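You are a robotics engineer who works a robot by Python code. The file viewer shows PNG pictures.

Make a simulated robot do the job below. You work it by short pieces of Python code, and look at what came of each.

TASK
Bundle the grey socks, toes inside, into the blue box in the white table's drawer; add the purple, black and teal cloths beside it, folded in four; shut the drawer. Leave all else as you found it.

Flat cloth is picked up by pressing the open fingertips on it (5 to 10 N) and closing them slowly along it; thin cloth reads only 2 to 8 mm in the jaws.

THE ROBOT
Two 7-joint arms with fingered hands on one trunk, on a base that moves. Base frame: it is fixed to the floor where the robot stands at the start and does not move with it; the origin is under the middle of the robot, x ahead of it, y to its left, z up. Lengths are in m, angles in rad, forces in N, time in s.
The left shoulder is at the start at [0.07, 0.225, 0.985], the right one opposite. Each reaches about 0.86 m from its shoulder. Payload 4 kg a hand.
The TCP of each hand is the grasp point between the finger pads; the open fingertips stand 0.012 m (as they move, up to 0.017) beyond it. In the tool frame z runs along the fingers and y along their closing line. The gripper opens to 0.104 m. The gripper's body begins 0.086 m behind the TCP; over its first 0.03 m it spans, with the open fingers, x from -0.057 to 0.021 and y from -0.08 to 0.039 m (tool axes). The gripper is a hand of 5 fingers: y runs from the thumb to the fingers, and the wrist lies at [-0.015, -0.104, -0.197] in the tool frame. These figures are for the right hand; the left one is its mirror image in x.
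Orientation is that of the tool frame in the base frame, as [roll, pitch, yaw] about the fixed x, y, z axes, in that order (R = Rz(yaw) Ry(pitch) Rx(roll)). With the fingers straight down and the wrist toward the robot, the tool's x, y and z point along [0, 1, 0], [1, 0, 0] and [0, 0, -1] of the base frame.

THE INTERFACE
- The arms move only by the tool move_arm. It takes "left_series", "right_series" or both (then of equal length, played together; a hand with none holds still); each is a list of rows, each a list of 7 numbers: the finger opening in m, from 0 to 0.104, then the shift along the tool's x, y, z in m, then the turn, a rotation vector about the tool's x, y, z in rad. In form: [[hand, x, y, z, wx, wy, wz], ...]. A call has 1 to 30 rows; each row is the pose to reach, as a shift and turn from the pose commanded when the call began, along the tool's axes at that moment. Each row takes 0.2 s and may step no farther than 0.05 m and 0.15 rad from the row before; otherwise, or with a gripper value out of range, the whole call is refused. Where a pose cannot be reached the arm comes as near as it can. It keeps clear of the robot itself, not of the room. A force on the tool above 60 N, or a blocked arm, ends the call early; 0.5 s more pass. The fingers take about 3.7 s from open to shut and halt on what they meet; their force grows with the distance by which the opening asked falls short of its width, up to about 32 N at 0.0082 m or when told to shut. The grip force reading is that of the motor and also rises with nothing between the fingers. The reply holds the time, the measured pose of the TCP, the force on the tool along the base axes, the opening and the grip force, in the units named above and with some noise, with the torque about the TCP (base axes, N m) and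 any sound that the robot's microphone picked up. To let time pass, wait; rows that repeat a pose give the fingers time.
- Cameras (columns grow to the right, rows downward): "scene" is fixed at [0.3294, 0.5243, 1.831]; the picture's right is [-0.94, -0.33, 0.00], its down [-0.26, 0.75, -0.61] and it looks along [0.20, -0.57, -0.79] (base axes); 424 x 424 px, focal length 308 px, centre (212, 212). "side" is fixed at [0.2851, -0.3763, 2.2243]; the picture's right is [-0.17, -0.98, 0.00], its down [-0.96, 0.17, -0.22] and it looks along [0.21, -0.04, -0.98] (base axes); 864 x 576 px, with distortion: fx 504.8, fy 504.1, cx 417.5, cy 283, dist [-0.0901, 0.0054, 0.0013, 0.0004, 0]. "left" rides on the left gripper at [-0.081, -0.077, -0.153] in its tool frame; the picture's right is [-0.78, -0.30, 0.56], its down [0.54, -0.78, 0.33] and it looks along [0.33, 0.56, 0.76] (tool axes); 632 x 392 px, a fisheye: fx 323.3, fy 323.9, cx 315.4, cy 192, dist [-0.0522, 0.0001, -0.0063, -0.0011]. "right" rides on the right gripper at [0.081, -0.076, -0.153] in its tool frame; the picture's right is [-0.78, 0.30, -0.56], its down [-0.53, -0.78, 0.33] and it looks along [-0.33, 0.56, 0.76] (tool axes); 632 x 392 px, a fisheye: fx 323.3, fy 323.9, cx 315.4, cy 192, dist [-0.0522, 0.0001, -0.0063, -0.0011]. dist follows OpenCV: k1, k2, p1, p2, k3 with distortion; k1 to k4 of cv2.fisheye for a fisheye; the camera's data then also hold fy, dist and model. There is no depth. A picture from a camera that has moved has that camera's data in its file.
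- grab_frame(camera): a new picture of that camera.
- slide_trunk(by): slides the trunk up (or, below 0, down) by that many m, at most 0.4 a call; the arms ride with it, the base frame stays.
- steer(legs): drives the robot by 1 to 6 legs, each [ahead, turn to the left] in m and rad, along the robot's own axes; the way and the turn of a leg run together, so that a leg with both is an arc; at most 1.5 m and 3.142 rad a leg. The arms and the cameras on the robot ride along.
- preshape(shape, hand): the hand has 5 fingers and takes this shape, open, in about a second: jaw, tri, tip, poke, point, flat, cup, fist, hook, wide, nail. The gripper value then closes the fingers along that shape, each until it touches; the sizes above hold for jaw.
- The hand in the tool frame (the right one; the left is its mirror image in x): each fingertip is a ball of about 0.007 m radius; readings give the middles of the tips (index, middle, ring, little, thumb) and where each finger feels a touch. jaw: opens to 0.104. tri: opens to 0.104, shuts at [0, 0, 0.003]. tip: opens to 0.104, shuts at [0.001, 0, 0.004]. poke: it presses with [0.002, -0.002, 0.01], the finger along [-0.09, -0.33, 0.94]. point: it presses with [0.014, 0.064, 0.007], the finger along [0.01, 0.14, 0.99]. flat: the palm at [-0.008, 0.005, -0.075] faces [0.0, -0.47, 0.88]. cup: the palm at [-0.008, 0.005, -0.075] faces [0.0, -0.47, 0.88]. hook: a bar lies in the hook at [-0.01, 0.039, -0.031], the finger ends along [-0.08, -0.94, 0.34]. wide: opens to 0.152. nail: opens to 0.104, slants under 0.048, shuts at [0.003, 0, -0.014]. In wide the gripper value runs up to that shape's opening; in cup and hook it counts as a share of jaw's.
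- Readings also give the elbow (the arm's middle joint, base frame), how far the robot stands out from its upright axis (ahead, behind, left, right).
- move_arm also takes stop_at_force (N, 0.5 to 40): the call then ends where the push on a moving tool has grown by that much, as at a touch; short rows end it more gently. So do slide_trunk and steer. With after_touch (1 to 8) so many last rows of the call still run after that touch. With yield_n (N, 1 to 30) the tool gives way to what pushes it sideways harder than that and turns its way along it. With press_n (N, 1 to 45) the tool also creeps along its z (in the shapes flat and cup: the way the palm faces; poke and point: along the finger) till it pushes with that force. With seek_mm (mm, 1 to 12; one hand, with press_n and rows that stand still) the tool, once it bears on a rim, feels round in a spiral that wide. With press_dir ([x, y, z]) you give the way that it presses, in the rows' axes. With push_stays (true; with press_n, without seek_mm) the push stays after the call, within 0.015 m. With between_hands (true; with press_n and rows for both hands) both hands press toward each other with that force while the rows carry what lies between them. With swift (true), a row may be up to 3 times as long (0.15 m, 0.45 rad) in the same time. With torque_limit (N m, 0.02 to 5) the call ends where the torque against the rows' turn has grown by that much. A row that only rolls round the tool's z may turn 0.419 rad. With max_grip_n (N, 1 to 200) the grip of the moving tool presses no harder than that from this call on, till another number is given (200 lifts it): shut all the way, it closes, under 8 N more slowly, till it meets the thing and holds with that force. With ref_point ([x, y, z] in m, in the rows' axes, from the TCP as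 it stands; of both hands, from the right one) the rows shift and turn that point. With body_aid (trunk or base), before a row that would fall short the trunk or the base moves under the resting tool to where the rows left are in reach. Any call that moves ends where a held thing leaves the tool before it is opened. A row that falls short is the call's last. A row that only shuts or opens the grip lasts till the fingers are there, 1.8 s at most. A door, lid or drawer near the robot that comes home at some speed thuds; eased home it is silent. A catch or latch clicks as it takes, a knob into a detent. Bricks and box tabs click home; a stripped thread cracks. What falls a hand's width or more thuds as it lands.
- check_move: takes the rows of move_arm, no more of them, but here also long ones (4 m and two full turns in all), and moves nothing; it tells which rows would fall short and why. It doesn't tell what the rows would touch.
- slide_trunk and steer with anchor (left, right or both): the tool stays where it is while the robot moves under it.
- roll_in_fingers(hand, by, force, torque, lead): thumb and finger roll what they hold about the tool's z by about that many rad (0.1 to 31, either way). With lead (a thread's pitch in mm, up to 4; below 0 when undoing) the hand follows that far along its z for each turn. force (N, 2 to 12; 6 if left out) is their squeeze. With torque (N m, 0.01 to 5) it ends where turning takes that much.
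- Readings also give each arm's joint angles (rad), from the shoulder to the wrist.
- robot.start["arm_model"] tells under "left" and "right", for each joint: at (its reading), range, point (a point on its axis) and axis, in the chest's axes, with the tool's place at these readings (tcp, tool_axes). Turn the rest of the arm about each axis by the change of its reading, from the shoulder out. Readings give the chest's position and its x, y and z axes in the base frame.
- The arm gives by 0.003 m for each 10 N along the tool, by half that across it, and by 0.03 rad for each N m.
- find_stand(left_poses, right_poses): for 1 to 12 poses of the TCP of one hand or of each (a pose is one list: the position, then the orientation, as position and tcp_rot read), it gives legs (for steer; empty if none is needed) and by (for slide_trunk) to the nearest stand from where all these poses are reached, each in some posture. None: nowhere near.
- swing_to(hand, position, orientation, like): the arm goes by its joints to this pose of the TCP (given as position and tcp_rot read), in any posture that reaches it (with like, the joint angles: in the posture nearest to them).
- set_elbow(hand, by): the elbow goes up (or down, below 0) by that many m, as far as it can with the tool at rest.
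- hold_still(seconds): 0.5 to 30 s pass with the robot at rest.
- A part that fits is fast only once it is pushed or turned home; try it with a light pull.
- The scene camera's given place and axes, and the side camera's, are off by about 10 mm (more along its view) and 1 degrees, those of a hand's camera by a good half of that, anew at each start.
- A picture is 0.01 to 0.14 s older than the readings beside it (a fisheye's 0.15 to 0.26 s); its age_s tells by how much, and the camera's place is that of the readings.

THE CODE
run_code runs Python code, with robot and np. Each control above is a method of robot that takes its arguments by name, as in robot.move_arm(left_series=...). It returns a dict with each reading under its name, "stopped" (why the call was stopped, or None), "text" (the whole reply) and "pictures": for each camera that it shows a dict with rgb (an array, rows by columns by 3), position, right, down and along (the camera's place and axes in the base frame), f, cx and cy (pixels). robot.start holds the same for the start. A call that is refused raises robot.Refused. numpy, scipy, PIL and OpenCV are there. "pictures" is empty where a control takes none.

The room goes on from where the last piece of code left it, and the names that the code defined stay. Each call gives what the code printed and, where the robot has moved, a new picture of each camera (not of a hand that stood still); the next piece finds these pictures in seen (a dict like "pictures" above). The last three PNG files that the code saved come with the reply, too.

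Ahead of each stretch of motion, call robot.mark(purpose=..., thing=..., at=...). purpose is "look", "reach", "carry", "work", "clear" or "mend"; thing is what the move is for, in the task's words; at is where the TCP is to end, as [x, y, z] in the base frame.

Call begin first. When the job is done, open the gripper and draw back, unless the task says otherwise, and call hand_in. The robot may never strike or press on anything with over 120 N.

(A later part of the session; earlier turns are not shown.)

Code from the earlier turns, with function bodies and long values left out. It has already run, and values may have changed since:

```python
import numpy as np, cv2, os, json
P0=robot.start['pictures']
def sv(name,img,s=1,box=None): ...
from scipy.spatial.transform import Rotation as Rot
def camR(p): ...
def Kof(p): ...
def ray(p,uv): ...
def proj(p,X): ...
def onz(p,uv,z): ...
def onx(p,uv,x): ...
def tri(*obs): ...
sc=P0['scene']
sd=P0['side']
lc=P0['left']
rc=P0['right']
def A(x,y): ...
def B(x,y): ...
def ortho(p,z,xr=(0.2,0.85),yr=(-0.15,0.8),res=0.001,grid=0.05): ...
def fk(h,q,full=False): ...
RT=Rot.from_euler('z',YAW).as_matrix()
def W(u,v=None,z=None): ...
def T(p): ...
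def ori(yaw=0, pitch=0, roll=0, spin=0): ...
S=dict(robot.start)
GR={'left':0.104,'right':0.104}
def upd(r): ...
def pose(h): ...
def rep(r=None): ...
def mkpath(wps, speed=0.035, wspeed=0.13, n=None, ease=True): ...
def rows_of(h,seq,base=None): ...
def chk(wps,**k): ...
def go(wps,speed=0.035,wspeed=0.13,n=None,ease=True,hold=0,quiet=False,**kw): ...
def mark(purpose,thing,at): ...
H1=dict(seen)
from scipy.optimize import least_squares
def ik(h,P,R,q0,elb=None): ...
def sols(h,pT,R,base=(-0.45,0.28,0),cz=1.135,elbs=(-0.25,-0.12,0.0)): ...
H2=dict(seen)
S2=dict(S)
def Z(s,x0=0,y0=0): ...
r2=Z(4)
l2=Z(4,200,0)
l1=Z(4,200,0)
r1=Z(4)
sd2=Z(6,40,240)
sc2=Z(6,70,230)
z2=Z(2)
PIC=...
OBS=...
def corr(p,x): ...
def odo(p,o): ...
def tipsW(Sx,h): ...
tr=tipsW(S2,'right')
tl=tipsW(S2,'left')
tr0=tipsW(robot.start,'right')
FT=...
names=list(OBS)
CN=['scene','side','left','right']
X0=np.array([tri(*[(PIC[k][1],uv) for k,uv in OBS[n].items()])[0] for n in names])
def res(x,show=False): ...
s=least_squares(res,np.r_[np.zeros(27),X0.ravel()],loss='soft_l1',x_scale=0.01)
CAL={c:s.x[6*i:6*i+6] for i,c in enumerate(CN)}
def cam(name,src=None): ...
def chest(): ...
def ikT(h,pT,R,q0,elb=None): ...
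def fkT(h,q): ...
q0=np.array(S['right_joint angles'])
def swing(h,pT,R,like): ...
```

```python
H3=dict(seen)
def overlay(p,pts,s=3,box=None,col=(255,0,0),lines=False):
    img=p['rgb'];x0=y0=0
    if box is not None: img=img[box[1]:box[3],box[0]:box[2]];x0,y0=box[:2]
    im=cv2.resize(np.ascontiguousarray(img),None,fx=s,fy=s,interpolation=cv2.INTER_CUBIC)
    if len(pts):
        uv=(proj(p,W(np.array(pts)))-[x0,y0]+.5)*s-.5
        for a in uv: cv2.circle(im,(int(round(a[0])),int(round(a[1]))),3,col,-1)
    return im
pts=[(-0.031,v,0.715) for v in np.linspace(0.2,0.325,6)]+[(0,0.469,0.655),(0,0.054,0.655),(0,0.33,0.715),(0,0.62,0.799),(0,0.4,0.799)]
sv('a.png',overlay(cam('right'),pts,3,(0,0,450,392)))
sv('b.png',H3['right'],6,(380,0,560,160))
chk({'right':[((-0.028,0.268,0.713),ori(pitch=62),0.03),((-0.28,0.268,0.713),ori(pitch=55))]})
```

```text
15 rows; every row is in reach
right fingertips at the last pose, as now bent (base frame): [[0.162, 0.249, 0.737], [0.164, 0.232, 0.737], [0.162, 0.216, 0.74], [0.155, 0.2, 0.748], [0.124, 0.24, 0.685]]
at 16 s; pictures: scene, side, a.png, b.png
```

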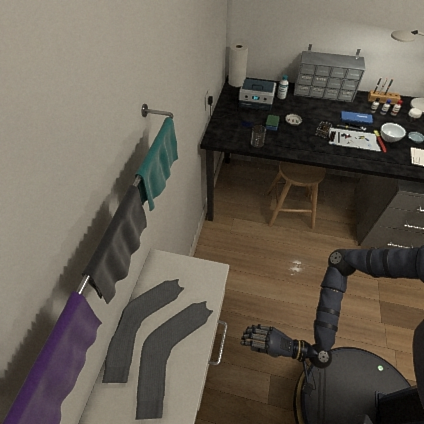

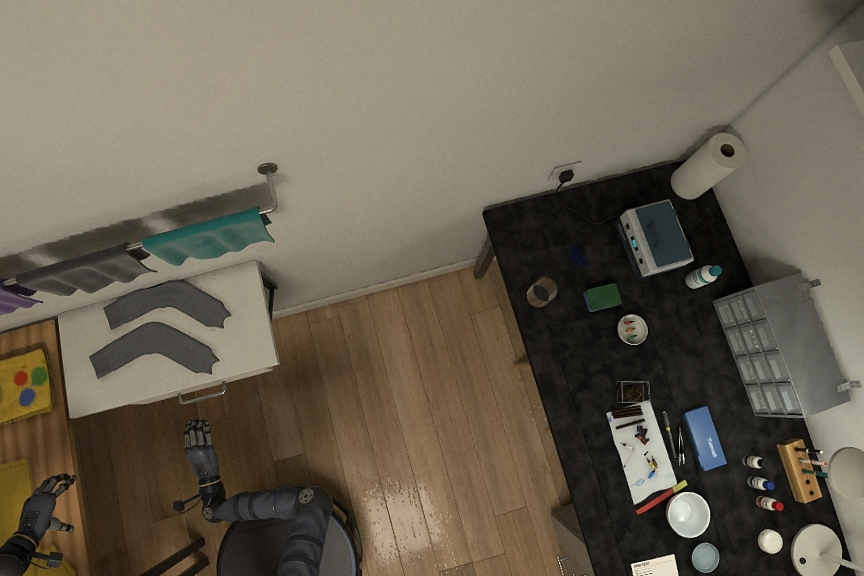

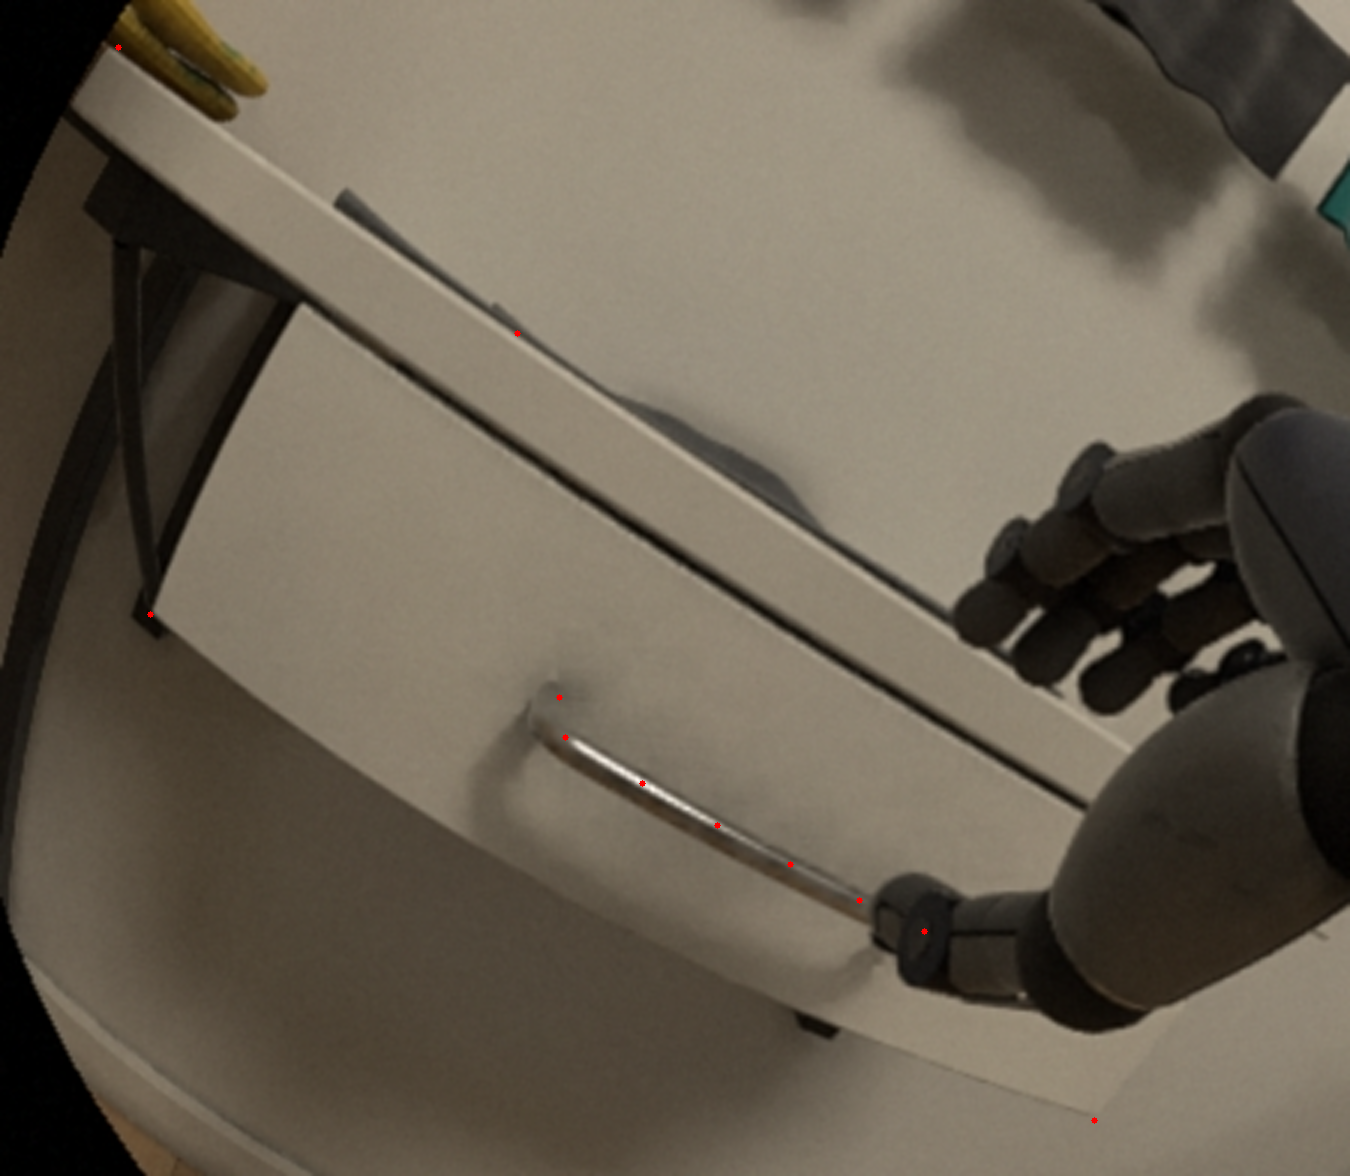

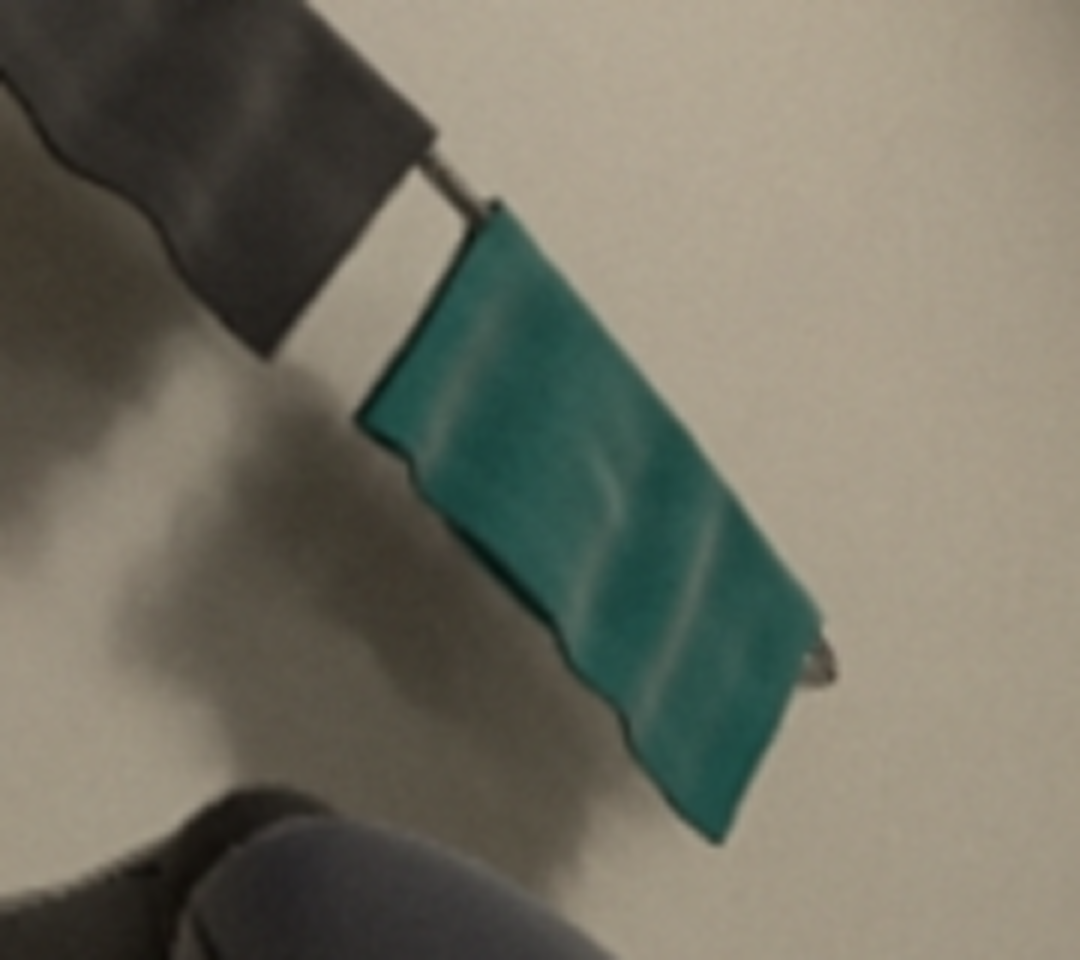

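```python
r=go({'right':[((-0.065,0.270,0.732),ori(pitch=62),0.036),((-0.028,0.270,0.712),ori(pitch=62),0.028)]},speed=0.02,quiet=True)
rep(r)
def grip(gs,rows=1,**kw):
    r=upd(robot.move_arm(**{h+'_series':[[g,0,0,0,0,0,0]]*rows for h,g in gs.items()},**kw))
    GR.update(gs);rep(r);return r
if not r['stopped']: r=grip({'right':0.0},2)
print(r['text'])
```

```text
left T [-0.2294  0.5266  0.9909] z [-0. -0. -1.] y [ 0.98 -0.18 -0.  ] w 0.1036 gf 0.1 F [-0.7 -1.7  0.3] elb [-0.52  0.8   1.24] q [-0.51  1.93  0.6   2.36  1.3  -0.98  1.  ]
right T [-0.0277  0.2708  0.7128] z [ 0.88  0.   -0.47] y [ 0.47 -0.    0.88] w 0.0274 gf 0.1 F [-2.8 -0.1  0.9] elb [-0.38  0.04  0.9 ] q [ 0.78  0.07 -1.75  0.94 -1.   -1.3   2.27]
base T [-0.6721  0.2743] hd -0.019 chest z 1.1339 t 17.9
left T [-0.2287  0.5269  0.9903] z [-0. -0. -1.] y [ 0.98 -0.18 -0.  ] w 0.1036 gf 0.0 F [-1.7 -1.2  0.3] elb [-0.52  0.8   1.24] q [-0.51  1.93  0.6   2.36  1.3  -0.98  1.  ]
right T [-0.0258  0.27    0.7109] z [ 0.88 -0.01 -0.47] y [0.47 0.01 0.88] w 0.0 gf 32.0 F [2.7 2.2 1.6] elb [-0.38  0.04  0.9 ] q [ 0.78  0.07 -1.75  0.93 -1.   -1.29  2.26]
base T [-0.672   0.2743] hd -0.017 chest z 1.1338 t 19.6
  | right_touch: [[0.0052, 0.0044, -0.0039], [-0.0098, 0.0036, -0.0025], [-0.0281, 0.0045, -0.003], [-0.0428, 0.004, -0.0093], [0.0016, -0.0041, -0.005]]
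t: 19.6
left_position: [0.1679, 0.5031, 0.9903]
left_tcp_rot: [-3.14, 0.002, 1.484]
left_wrist_force: [-1.6, -1.4, 0.3]
left_mean force: [-0.8, -1.71, 0.32]
left_wrist_torque: [0.13, -0.22, 0.22]
left_gripper_width: 0.1036
left_finger_force: 0.0
left_shape: jaw
left_fingertips: [[-0.0058, 0.0578, 0.0035], [0.011, 0.0587, 0.0039], [0.0275, 0.0595, 0.0002], [0.0423, 0.057, -0.0193], [0.0, -0.059, 0.0015]]
left_joint angles: [-0.506, 1.929, 0.602, 2.358, 1.302, -0.983, 0.998]
left_elbow: [-0.146, 0.75, 1.236]
right_position: [0.394, 0.2664, 0.7109]
right_tcp_rot: [2.059, 0.013, 1.66]
right_wrist_force: [2.5, 2.4, 1.6]
right_mean force: [-1.18, 0.22, 1.35]
right_wrist_torque: [-0.47, -0.18, -0.09]
right_gripper_width: 0.0
right_finger_force: 32.0
right_shape: jaw
right_fingertips: [[0.0058, 0.0042, 0.0027], [-0.0099, 0.0027, 0.0031], [-0.0267, 0.0083, 0.0001], [-0.043, 0.0065, -0.012], [-0.0007, -0.0063, 0.0021]]
right_touch: [[0.0052, 0.0044, -0.0039], [-0.0098, 0.0036, -0.0025], [-0.0281, 0.0045, -0.003], [-0.0428, 0.004, -0.0093], [0.0016, -0.0041, -0.005]]
right_joint angles: [0.78, 0.07, -1.751, 0.927, -1.0, -1.292, 2.255]
right_elbow: [0.066, 0.005, 0.897]
right joints allow a turn about the tool's z of: [1.047, -2.094]
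trunk travel left (down, up): [-0.629, 0.311]
robot x, y, heading: [-0.2498, 0.21, 0.077]
stands out: [0.66, 0.27, 0.61, 0.31]
chest position: [-0.2499, 0.2113, 1.1338]
chest axes: [[0.9971, 0.0759, -0.001], [-0.0759, 0.9971, -0.0006], [0.001, 0.0006, 1.0]]
at 20 s; pictures: scene, right, side
```

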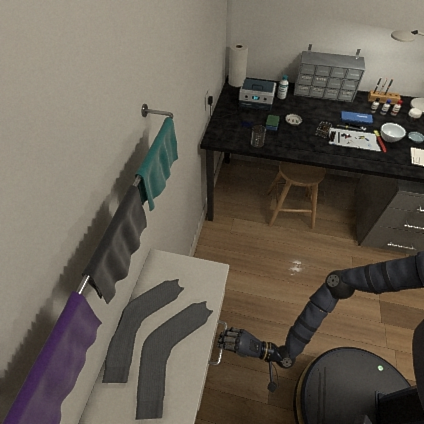

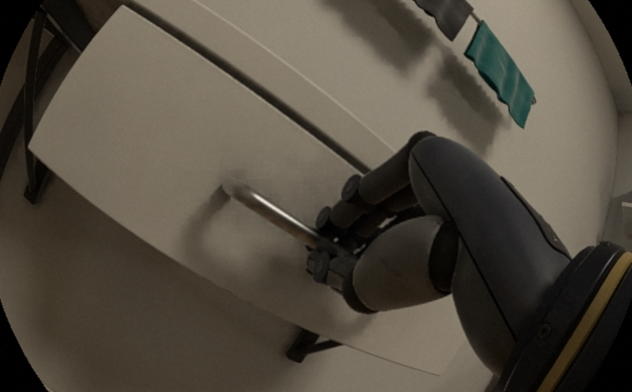

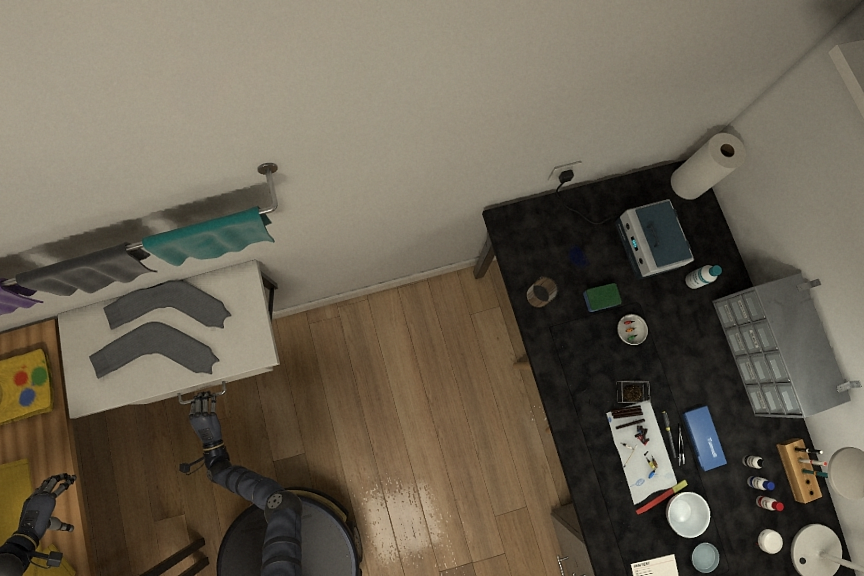

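```python
mark('work','drawer',(-0.25,0.27,0.712))
r=go({'right':[((-0.176,0.27,0.712),)]},speed=0.012,yield_n=8)
```

```text
left T [-0.2279  0.5267  0.99  ] z [-0. -0. -1.] y [ 0.98 -0.18 -0.  ] w 0.1036 gf 0.1 F [-1.4 -2.3  0.8] elb [-0.52  0.8   1.24] q [-0.51  1.93  0.6   2.36  1.3  -0.98  1.  ]
right T [-0.1728  0.2691  0.7106] z [ 0.88 -0.02 -0.47] y [0.47 0.02 0.88] w 0.0 gf 32.0 F [10.3  2.6 -0.1] elb [-0.43 -0.01  0.86] q [ 0.6   0.24 -1.79  1.4  -1.14 -1.58  2.01]
base T [-0.6721  0.2743] hd -0.019 chest z 1.1339 t 23.1
  | right_touch: [[0.0045, 0.0035, -0.0035], [-0.0085, 0.0024, -0.0025], [-0.0272, 0.0038, -0.0031], [-0.0428, 0.004, -0.0095], [0.0007, -0.003, -0.0046]]
at 23 s; pictures: scene, right, side
```

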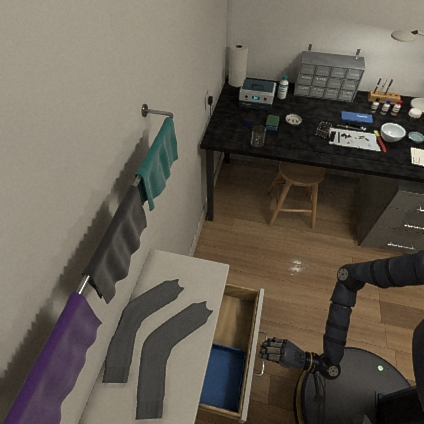

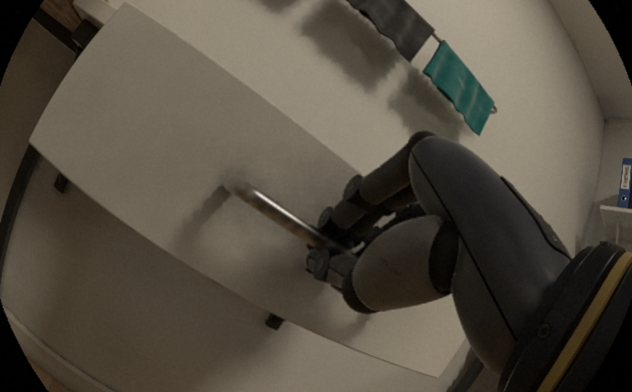

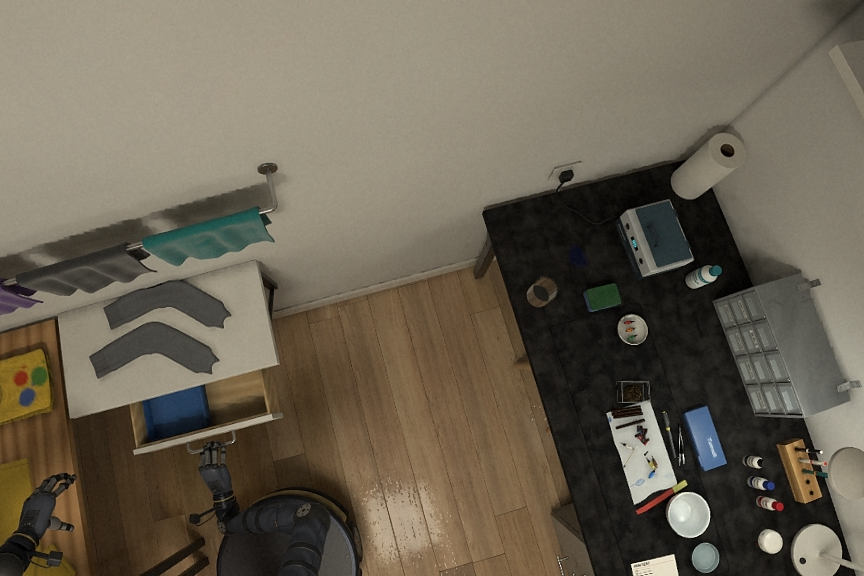

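```python
r=go({'right':[((-0.285,0.269,0.711),)]},speed=0.008,stop_at_force=10,yield_n=8)
```

```text
STOPPED: stopped in row 16 (right hand): the force on the tool changed by as much as was asked; the commanded pose now lies on the row's line, as far along as the tool got
left T [-0.2293  0.5269  0.9905] z [-0. -0. -1.] y [ 0.98 -0.18 -0.  ] w 0.1036 gf 0.0 F [-1.4 -2.6  0. ] elb [-0.52  0.8   1.24] q [-0.51  1.93  0.6   2.36  1.3  -0.98  1.  ]
right T [-0.2754  0.268   0.7092] z [ 0.88 -0.03 -0.47] y [0.48 0.07 0.88] w 0.0007 gf 31.8 F [ 5.3  2.7 -0.4] elb [-0.47 -0.03  0.84] q [ 0.46  0.29 -1.85  1.57 -1.28 -1.73  1.85]
base T [-0.6723  0.2743] hd -0.019 chest z 1.1339 t 28.2
  | right_touch: [[0.0057, 0.0047, -0.0042], [-0.0081, 0.0031, -0.0028], [-0.027, 0.005, -0.0037], [-0.0422, 0.0031, -0.0095], [0.0012, -0.002, -0.0049]]
at 28 s; pictures: scene, right, side
```

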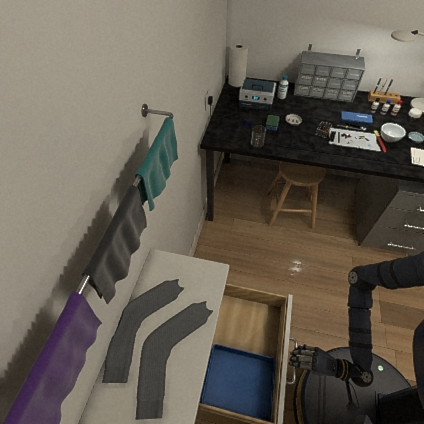

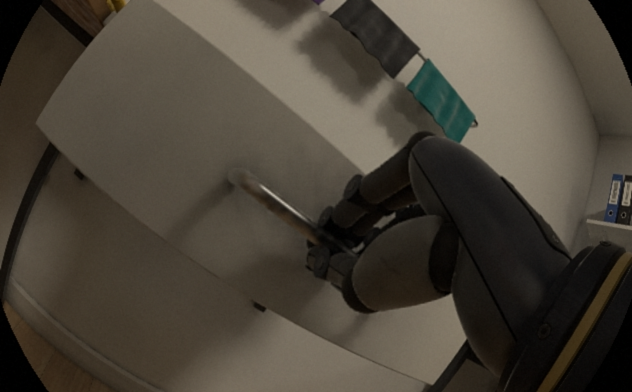

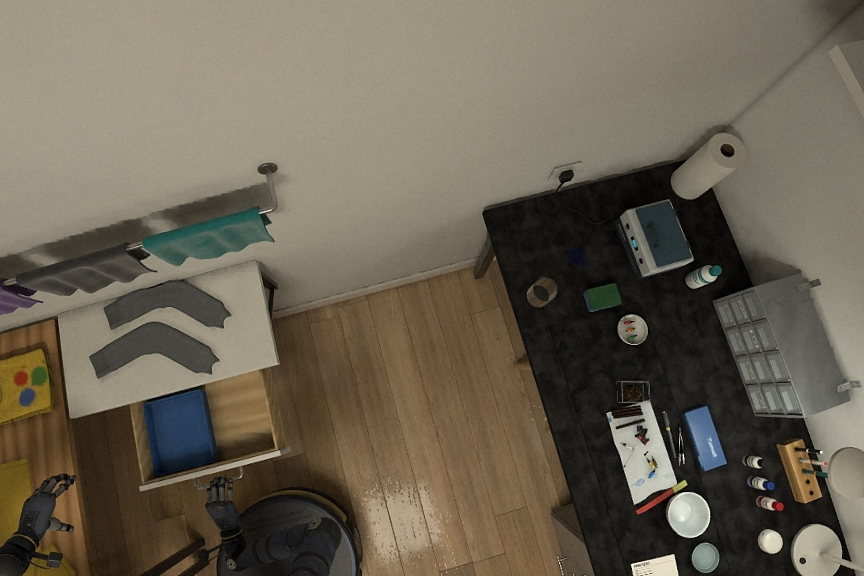

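```python
H4=dict(seen)
sv('a.png',H4['side'],6,(120,350,300,500)); sv('b.png',H4['scene'],6,(180,274,320,424)); sv('c.png',H4['right'],5,(260,0,500,160))
```

```text
at 28 s; pictures: a.png, b.png, c.png
```

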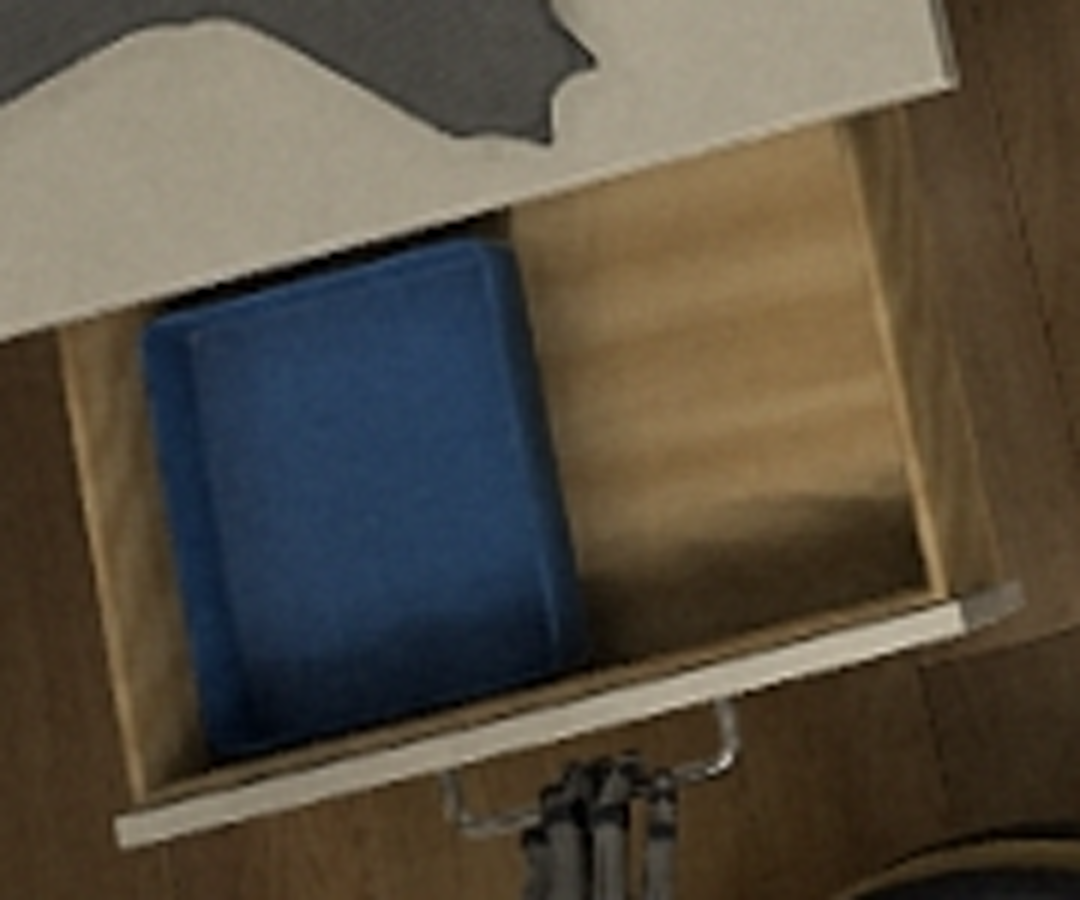

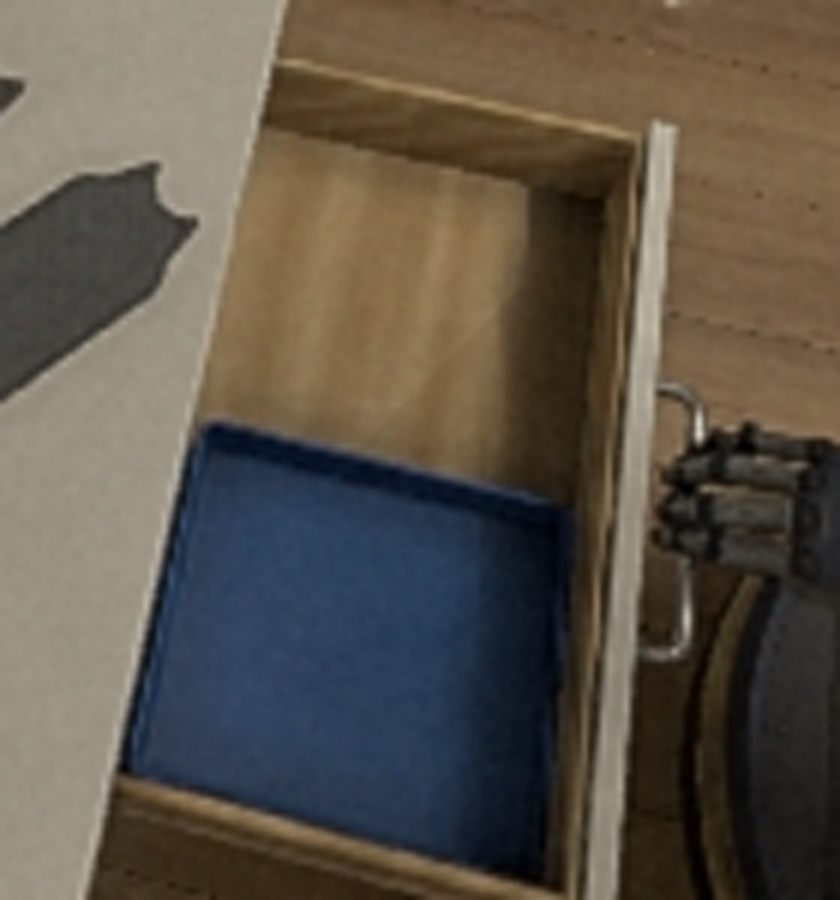

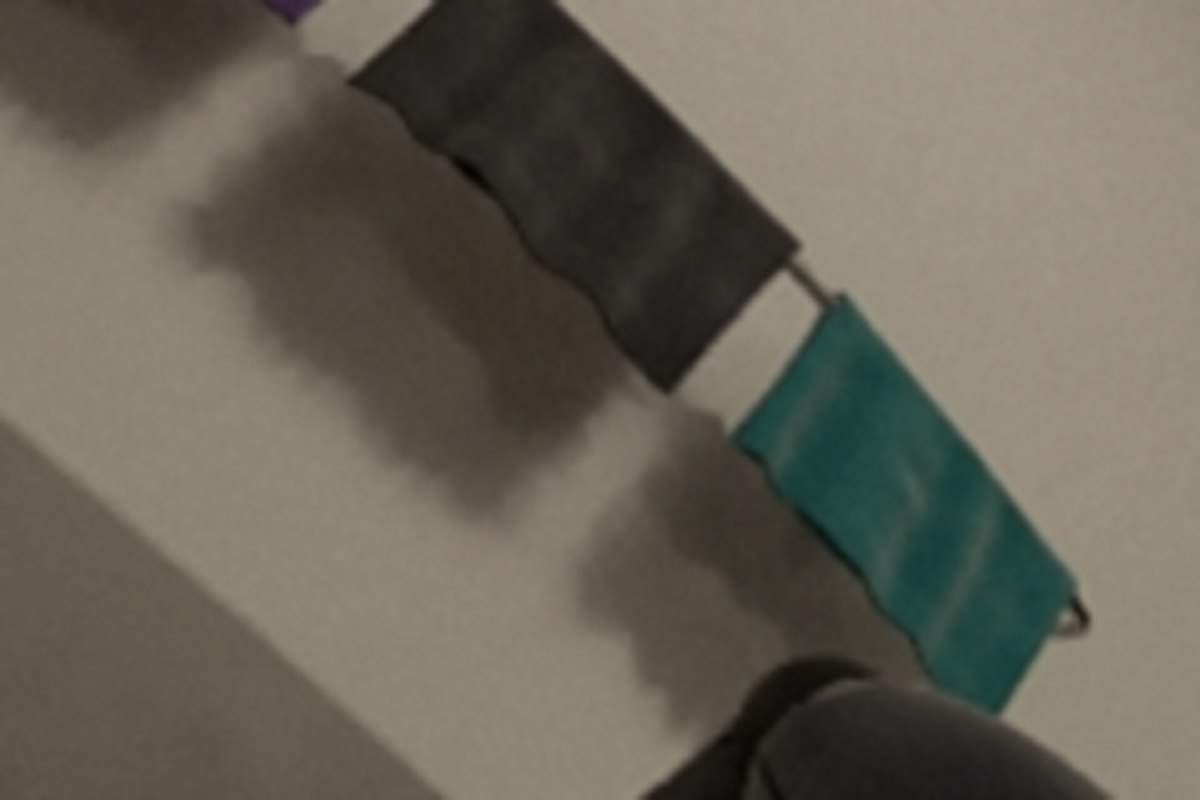

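```python
SC=cam('scene',P0);SD=cam('side',P0)
def triT(*o):
    X,e=tri(*o);return T(X),e
def zT(p,uv,z): return T(onz(p,uv,z))
def uT(p,uv,u):
    d=ray(p,uv)@RT;o=T(p['position']);return o+d*((u-o[0])/d[:,0])[:,None]
a=Z(6,120,350);b=Z(6,180,274)
print('box rim back right',triT((SD,a(484,245)),(SC,b(207,428))))
print('box rim front right',triT((SD,a(556,668)),(SC,b(568,508))))
print('drawer wall front right',triT((SD,a(938,592)),(SC,b(635,140))))
print('front top right',triT((SD,a(964,630)),(SC,b(677,126))))
print('floor corner',zT(SC,[b(604,200)],0.665),zT(SC,[b(604,200)],0.675))
print('box rim',zT(SD,[a(143,325),a(215,762),a(484,243),a(558,670)],0.70))
print('walls',zT(SD,[a(62,330),a(140,795),a(838,128),a(938,592)],0.755))
R3=cam('right',H3);R4=cam('right',H4);R2=cam('right',H2);L2=cam('left',H2)
c3=Z(6,380,0);c4=Z(5,260,0);s6=Z(6,0,150);c5=Z(5,0,90)
print('teal BL',triT((R3,c3(353,418)),(R4,c4(730,437)),(R2,(433,41)),(SC,c5(751,604)),(SD,s6(1075,695))))
print('teal BR',triT((R3,c3(720,846)),(R2,(499,128)),(SC,c5(890,341)),(SD,s6(1648,552))))
print('teal TL',triT((R3,c3(497,200)),(R4,c4(843,292)),(SC,c5(688,420))))
print('teal TR',triT((R3,c3(820,620)),(R4,c4(1076,588)),(SD,s6(1548,338))))
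print('black BR',triT((R3,c3(268,361)),(R4,c4(668,393)),(SC,c5(735,680)),(SD,s6(943,729))))
print('black BL',triT((R4,c4(348,80)),(SC,c5(538,1069)),(SD,s6(418,875))))
print('black TR',triT((R3,c3(438,133)),(R4,c4(802,245)),(SD,s6(765,555))))
print('purple BR',triT((R4,c4(294,27)),(SC,c5(510,1164)),(SD,s6(260,913))))
for u in (0.23,0.24,0.25):
    print(u,'back flaps',uT(SD,[s6(1629,436),s6(901,629),s6(219,850)],u),uT(SC,[c5(714,573),c5(507,1042)],u))
print('rail',triT((SD,s6(1650,355)),(SC,c5(860,122)),(R3,c3(833,672))))
sv('a.png',H2['left'],6,(0,0,160,80));sv('b.png',H1['left'],4,(0,0,160,240))
```

```text
box rim back right (array([-0.0072,  0.2712,  0.6999]), [0.0006, 0.0006])
box rim front right (array([-0.217 ,  0.2686,  0.714 ]), [0.0011, 0.0011])
drawer wall front right (array([-0.2265,  0.0635,  0.7619]), [0.001, 0.001])
front top right (array([-0.2476,  0.0528,  0.7716]), [0.0006, 0.0006])
floor corner [[-0.2234  0.0654  0.665 ]] [[-0.2221  0.0695  0.675 ]]
box rim [[-0.0033  0.4528  0.7   ]
 [-0.222   0.4533  0.7   ]
 [-0.0068  0.271   0.7   ]
 [-0.2195  0.2739  0.7   ]]
walls [[-0.0025  0.4645  0.755 ]
 [-0.2274  0.4633  0.755 ]
 [-0.0033  0.067   0.755 ]
 [-0.2277  0.0657  0.755 ]]
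teal BL (array([0.2196, 0.0883, 1.1756]), [0.0067, 0.0035, 0.0105, 0.0012, 0.0147])
teal BR (array([ 0.2118, -0.1412,  1.1686]), [0.0017, 0.0018, 0.0008, 0.0009])
teal TL (array([0.229 , 0.0826, 1.3136]), [0.0021, 0.0025, 0.0007])
teal TR (array([ 0.2322, -0.1599,  1.3154]), [0.0033, 0.002, 0.0047])
black BR (array([0.2177, 0.1315, 1.1621]), [0.003, 0.0032, 0.0034, 0.0014])
black BL (array([0.2205, 0.3526, 1.1631]), [0.0086, 0.0044, 0.0102])
black TR (array([0.2333, 0.1142, 1.3172]), [0.0019, 0.0046, 0.0052])
purple BR (array([0.2161, 0.3982, 1.1711]), [0.0014, 0.0013, 0.0017])
0.23 back flaps [[ 0.23   -0.1574  1.233 ]
 [ 0.23    0.1058  1.2355]
 [ 0.23    0.3858  1.2098]] [[0.23   0.0977 1.2129]
 [0.23   0.355  1.1939]]
0.24 back flaps [[ 0.24   -0.1525  1.2095]
 [ 0.24    0.117   1.2121]
 [ 0.24    0.4036  1.1858]] [[0.24   0.0827 1.1919]
 [0.24   0.3485 1.1723]]
0.25 back flaps [[ 0.25   -0.1476  1.1861]
 [ 0.25    0.1281  1.1887]
 [ 0.25    0.4214  1.1618]] [[0.25   0.0677 1.171 ]
 [0.25   0.342  1.1508]]
rail (array([ 0.2296, -0.1824,  1.2993]), [0.0022, 0.0013, 0.0012])
at 28 s; pictures: a.png, b.png
```

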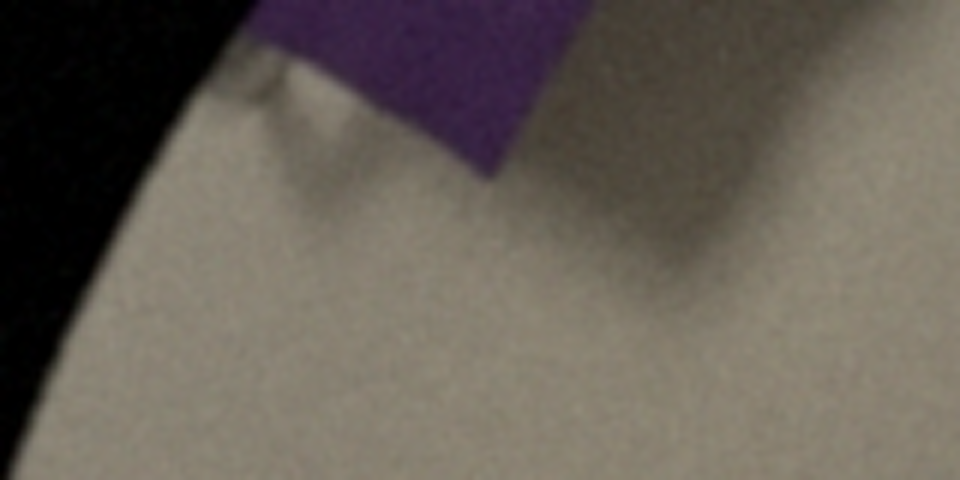

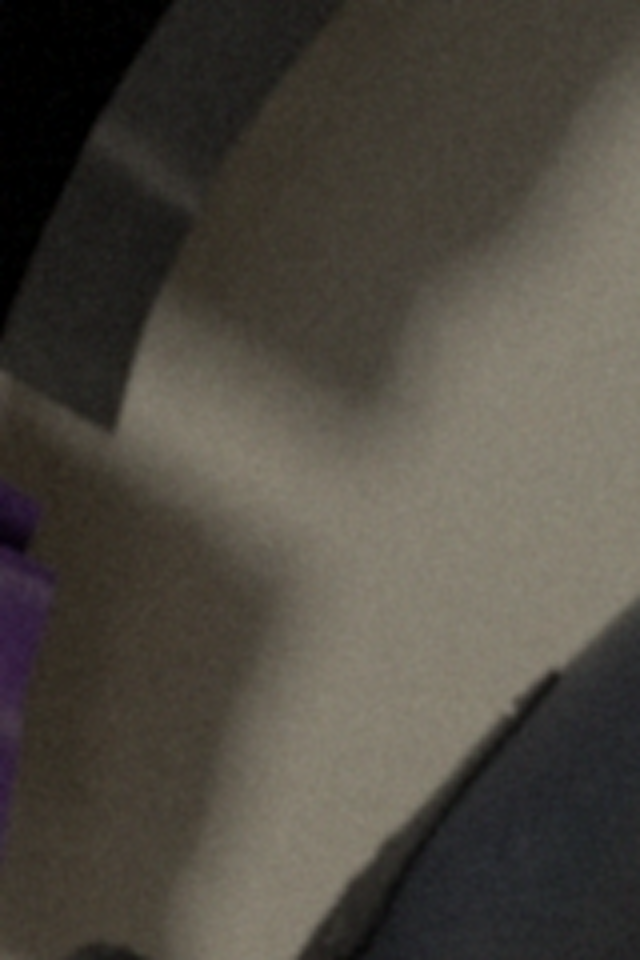

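```python
mark('clear','drawer handle',(-0.19,0.19,0.91))
r=grip({'right':0.03},1)
wp={'right':[((-0.305,0.266,0.728),ori(pitch=58),0.034),((-0.298,0.25,0.80),ori(pitch=42),0.04),((-0.19,0.18,0.91),ori(pitch=5,yaw=-12),0.044)]}
r=go(wp,speed=0.03)
```

```text
left T [-0.2295  0.5265  0.9908] z [-0. -0. -1.] y [ 0.98 -0.18 -0.  ] w 0.1036 gf 0.1 F [-0.3 -1.2 -0.4] elb [-0.52  0.8   1.24] q [-0.51  1.93  0.6   2.36  1.3  -0.98  1.  ]
right T [-0.2748  0.2681  0.7083] z [ 0.88 -0.05 -0.47] y [0.48 0.08 0.88] w 0.0307 gf 0.0 F [-0.6 -0.1  0. ] elb [-0.47 -0.03  0.84] q [ 0.45  0.28 -1.85  1.57 -1.28 -1.72  1.83]
base T [-0.6721  0.2743] hd -0.019 chest z 1.1339 t 30.5
left T [-0.2296  0.5265  0.9909] z [-0. -0. -1.] y [ 0.98 -0.18 -0.  ] w 0.1036 gf 0.1 F [0.1 0.6 0.6] elb [-0.52  0.8   1.24] q [-0.51  1.93  0.6   2.36  1.3  -0.98  1.  ]
right T [-0.1936  0.1741  0.9107] z [ 0.09  0.01 -1.  ] y [ 0.97 -0.21  0.08] w 0.044 gf 0.0 F [-2.1 -0.6 -0.7] elb [-0.38 -0.07  0.92] q [ 0.79  0.41 -0.88  2.22  0.27 -2.01  1.17]
base T [-0.6721  0.2743] hd -0.019 chest z 1.1338 t 33.2
at 33 s; pictures: scene, right, side
```

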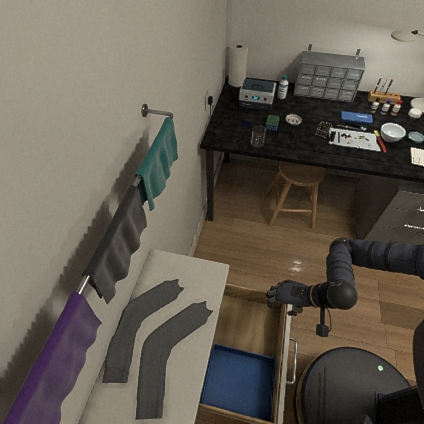

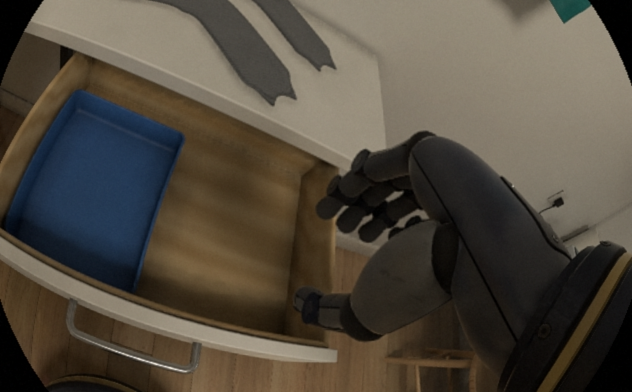

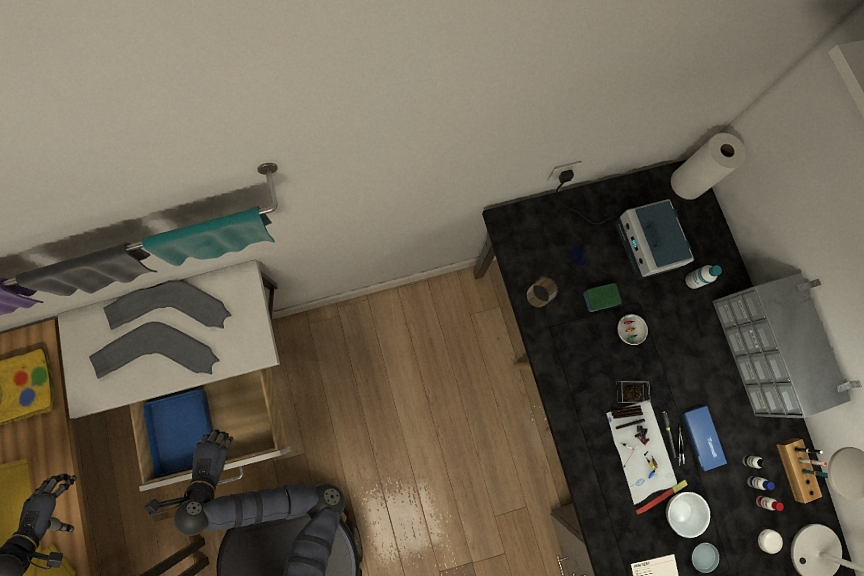

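```python
H5=dict(seen)
mark('reach','grey socks',(0.178,0.149,0.812))
r=upd(robot.steer(legs=[[0.23,0.019]]));rep(r)
r=upd(robot.set_elbow(hand='right',by=0.15));rep(r)
def orthoT(p,z,ur=(-0.05,0.35),vr=(-0.03,0.66),res=0.0006,grid=0.05,gain=1.0):
    us=np.arange(ur[1],ur[0],-res); vs=np.arange(vr[1],vr[0],-res)
    X,Y=np.meshgrid(us,vs,indexing='ij')
    Pw=W(np.c_[X.ravel(),Y.ravel(),np.full(X.size,z)])
    uv=proj(p,Pw).astype(np.float32)
    im=cv2.remap(np.ascontiguousarray(p['rgb']),uv[:,0].reshape(X.shape),uv[:,1].reshape(X.shape),cv2.INTER_CUBIC)
    if gain!=1: im=(255*(im/255.)**(1/gain)).astype(np.uint8)
    ov=im.copy()
    U=np.arange(np.ceil(ur[0]/grid)*grid,ur[1],grid);V=np.arange(np.ceil(vr[0]/grid)*grid,vr[1],grid)
    for x in U: r=int(round((ur[1]-x)/res)); cv2.line(ov,(0,r),(im.shape[1],r),(255,255,0),1)
    for y in V: c_=int(round((vr[1]-y)/res)); cv2.line(ov,(c_,0),(c_,im.shape[0]),(255,255,0),1)
    im=cv2.addWeighted(im,0.8,ov,0.2,0)
    for x in U: cv2.putText(im,'%.2f'%x,(2,int(round((ur[1]-x)/res))-2),cv2.FONT_HERSHEY_SIMPLEX,0.42,(255,0,0),1)
    for y in V: cv2.putText(im,'%.2f'%y,(int(round((vr[1]-y)/res))+1,12),cv2.FONT_HERSHEY_SIMPLEX,0.42,(255,0,0),1)
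    return im
sv('a.png',orthoT(cam('side',H5),0.802))
```

```text
left T [-0.0032  0.5297  0.9903] z [-0. -0. -1.] y [ 0.99 -0.17 -0.  ] w 0.1036 gf 0.1 F [-1.   0.4 -1.9] elb [-0.3   0.8   1.24] q [-0.51  1.93  0.6   2.36  1.3  -0.98  1.  ]
right T [0.0374 0.1776 0.9096] z [ 0.09  0.01 -1.  ] y [ 0.98 -0.19  0.08] w 0.044 gf 0.1 F [-1.8 -1.1  0.6] elb [-0.15 -0.07  0.92] q [ 0.79  0.41 -0.88  2.22  0.27 -2.01  1.16]
base T [-0.443   0.2734] hd -0.005 chest z 1.1338 t 35.2
left T [-0.0041  0.5296  0.9908] z [-0. -0. -1.] y [ 0.99 -0.17 -0.  ] w 0.1036 gf 0.1 F [ 0.2 -1.  -1. ] elb [-0.3   0.8   1.24] q [-0.51  1.93  0.6   2.36  1.3  -0.98  1.  ]
right T [0.0366 0.1773 0.9103] z [ 0.09  0.01 -1.  ] y [ 0.98 -0.2   0.09] w 0.044 gf 0.0 F [-1.5 -1.6  0.8] elb [-0.1  -0.13  1.07] q [ 1.33  0.61 -1.45  2.22  0.66 -1.76  1.67]
base T [-0.443   0.2734] hd -0.005 chest z 1.1337 t 36.5
at 37 s; pictures: scene, right, left, side, a.png
```

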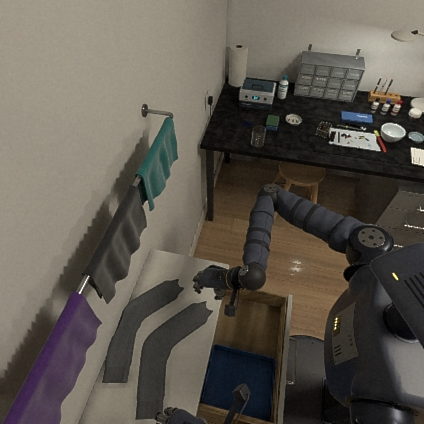

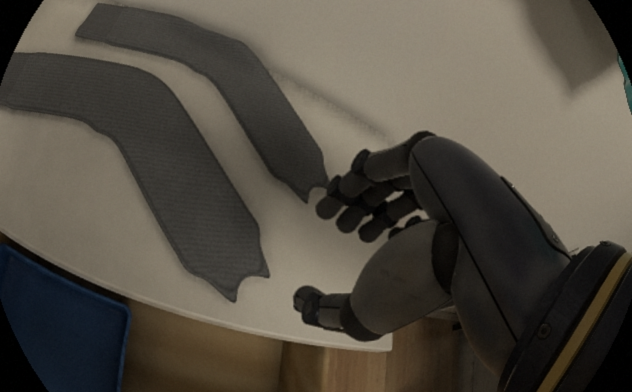

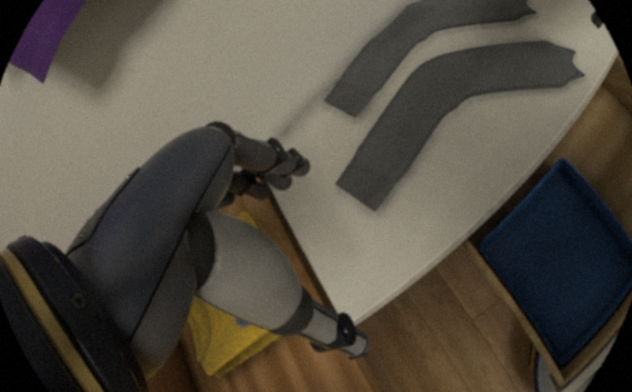

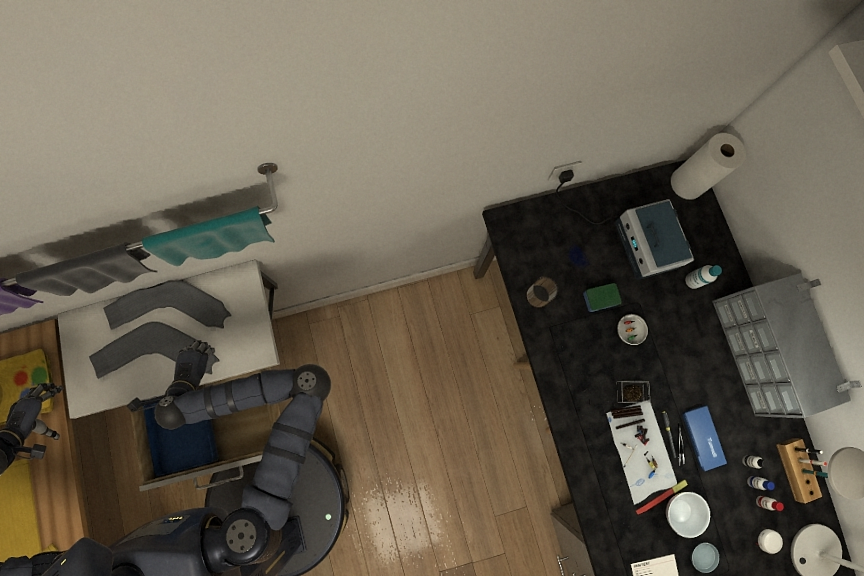

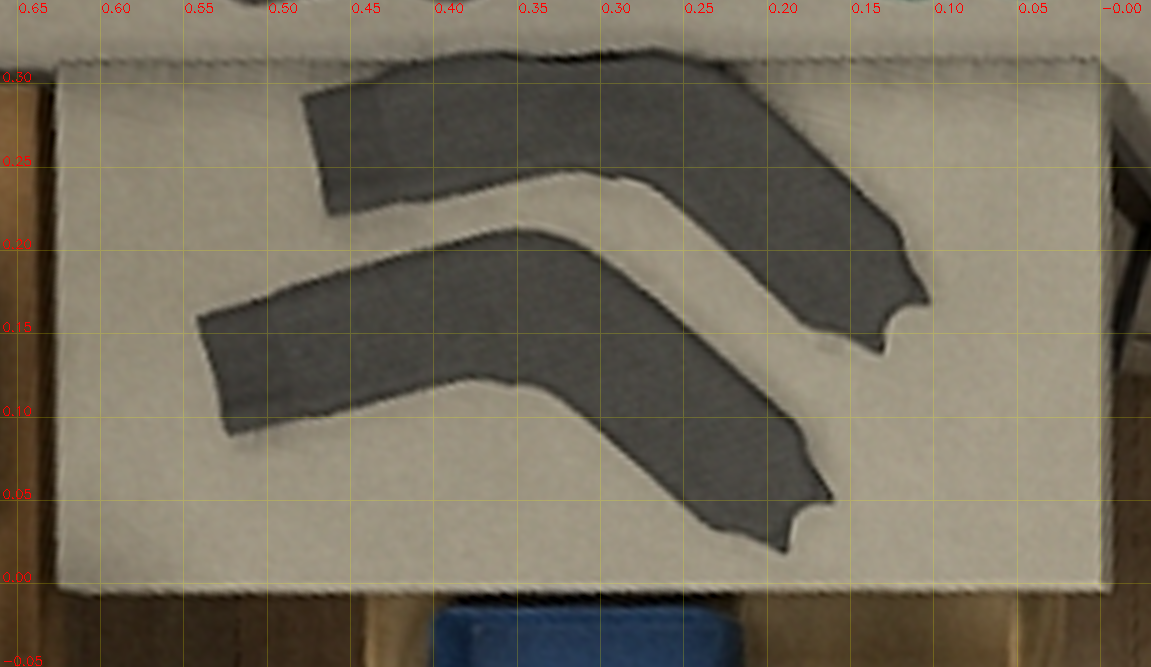

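```python
H6=dict(seen)
wp={'left':[((0.215,0.455,0.885),ori(yaw=3),0.05),((0.248,0.443,0.823),ori(yaw=6),0.038)],
    'right':[((0.160,0.153,0.865),ori(yaw=-26),0.042),((0.183,0.150,0.823),ori(yaw=-32),0.040)]}
for h in wp: print(h,ikT(h,wp[h][-1][0],wp[h][-1][1],S[h+'_joint angles'])[:3])
r=go(wp,speed=0.025)
```

```text
left (array([-1.1519,  2.5656,  0.5693,  1.6208,  0.6915, -0.3305,  1.9332]), np.float64(0.056333388346926125), 0.28773278734659125)
right (array([ 1.2572,  0.4121, -1.4661,  1.4902,  0.6422, -1.5653,  1.6402]), np.float64(1.817973609434486e-07), 2.6418495584622257e-06)
left T [0.2004 0.4601 0.9003] z [-0.  0. -1.] y [ 1.    0.03 -0.  ] w 0.0522 gf 1.9 F [ 0.1 -1.8 -0.8] elb [-0.11  0.66  1.24] q [-1.16  2.56  0.84  1.62  1.22 -0.77  1.3 ]
right T [0.1588 0.1536 0.8657] z [-0. -0. -1.] y [ 0.9  -0.43 -0.  ] w 0.0418 gf 0.1 F [-3.1 -0.3  0.4] elb [-0.08 -0.09  1.06] q [ 1.3   0.48 -1.43  1.66  0.69 -1.62  1.57]
base T [-0.443   0.2734] hd -0.005 chest z 1.1344 t 39.2
at 39 s; pictures: scene, right, left, side
```

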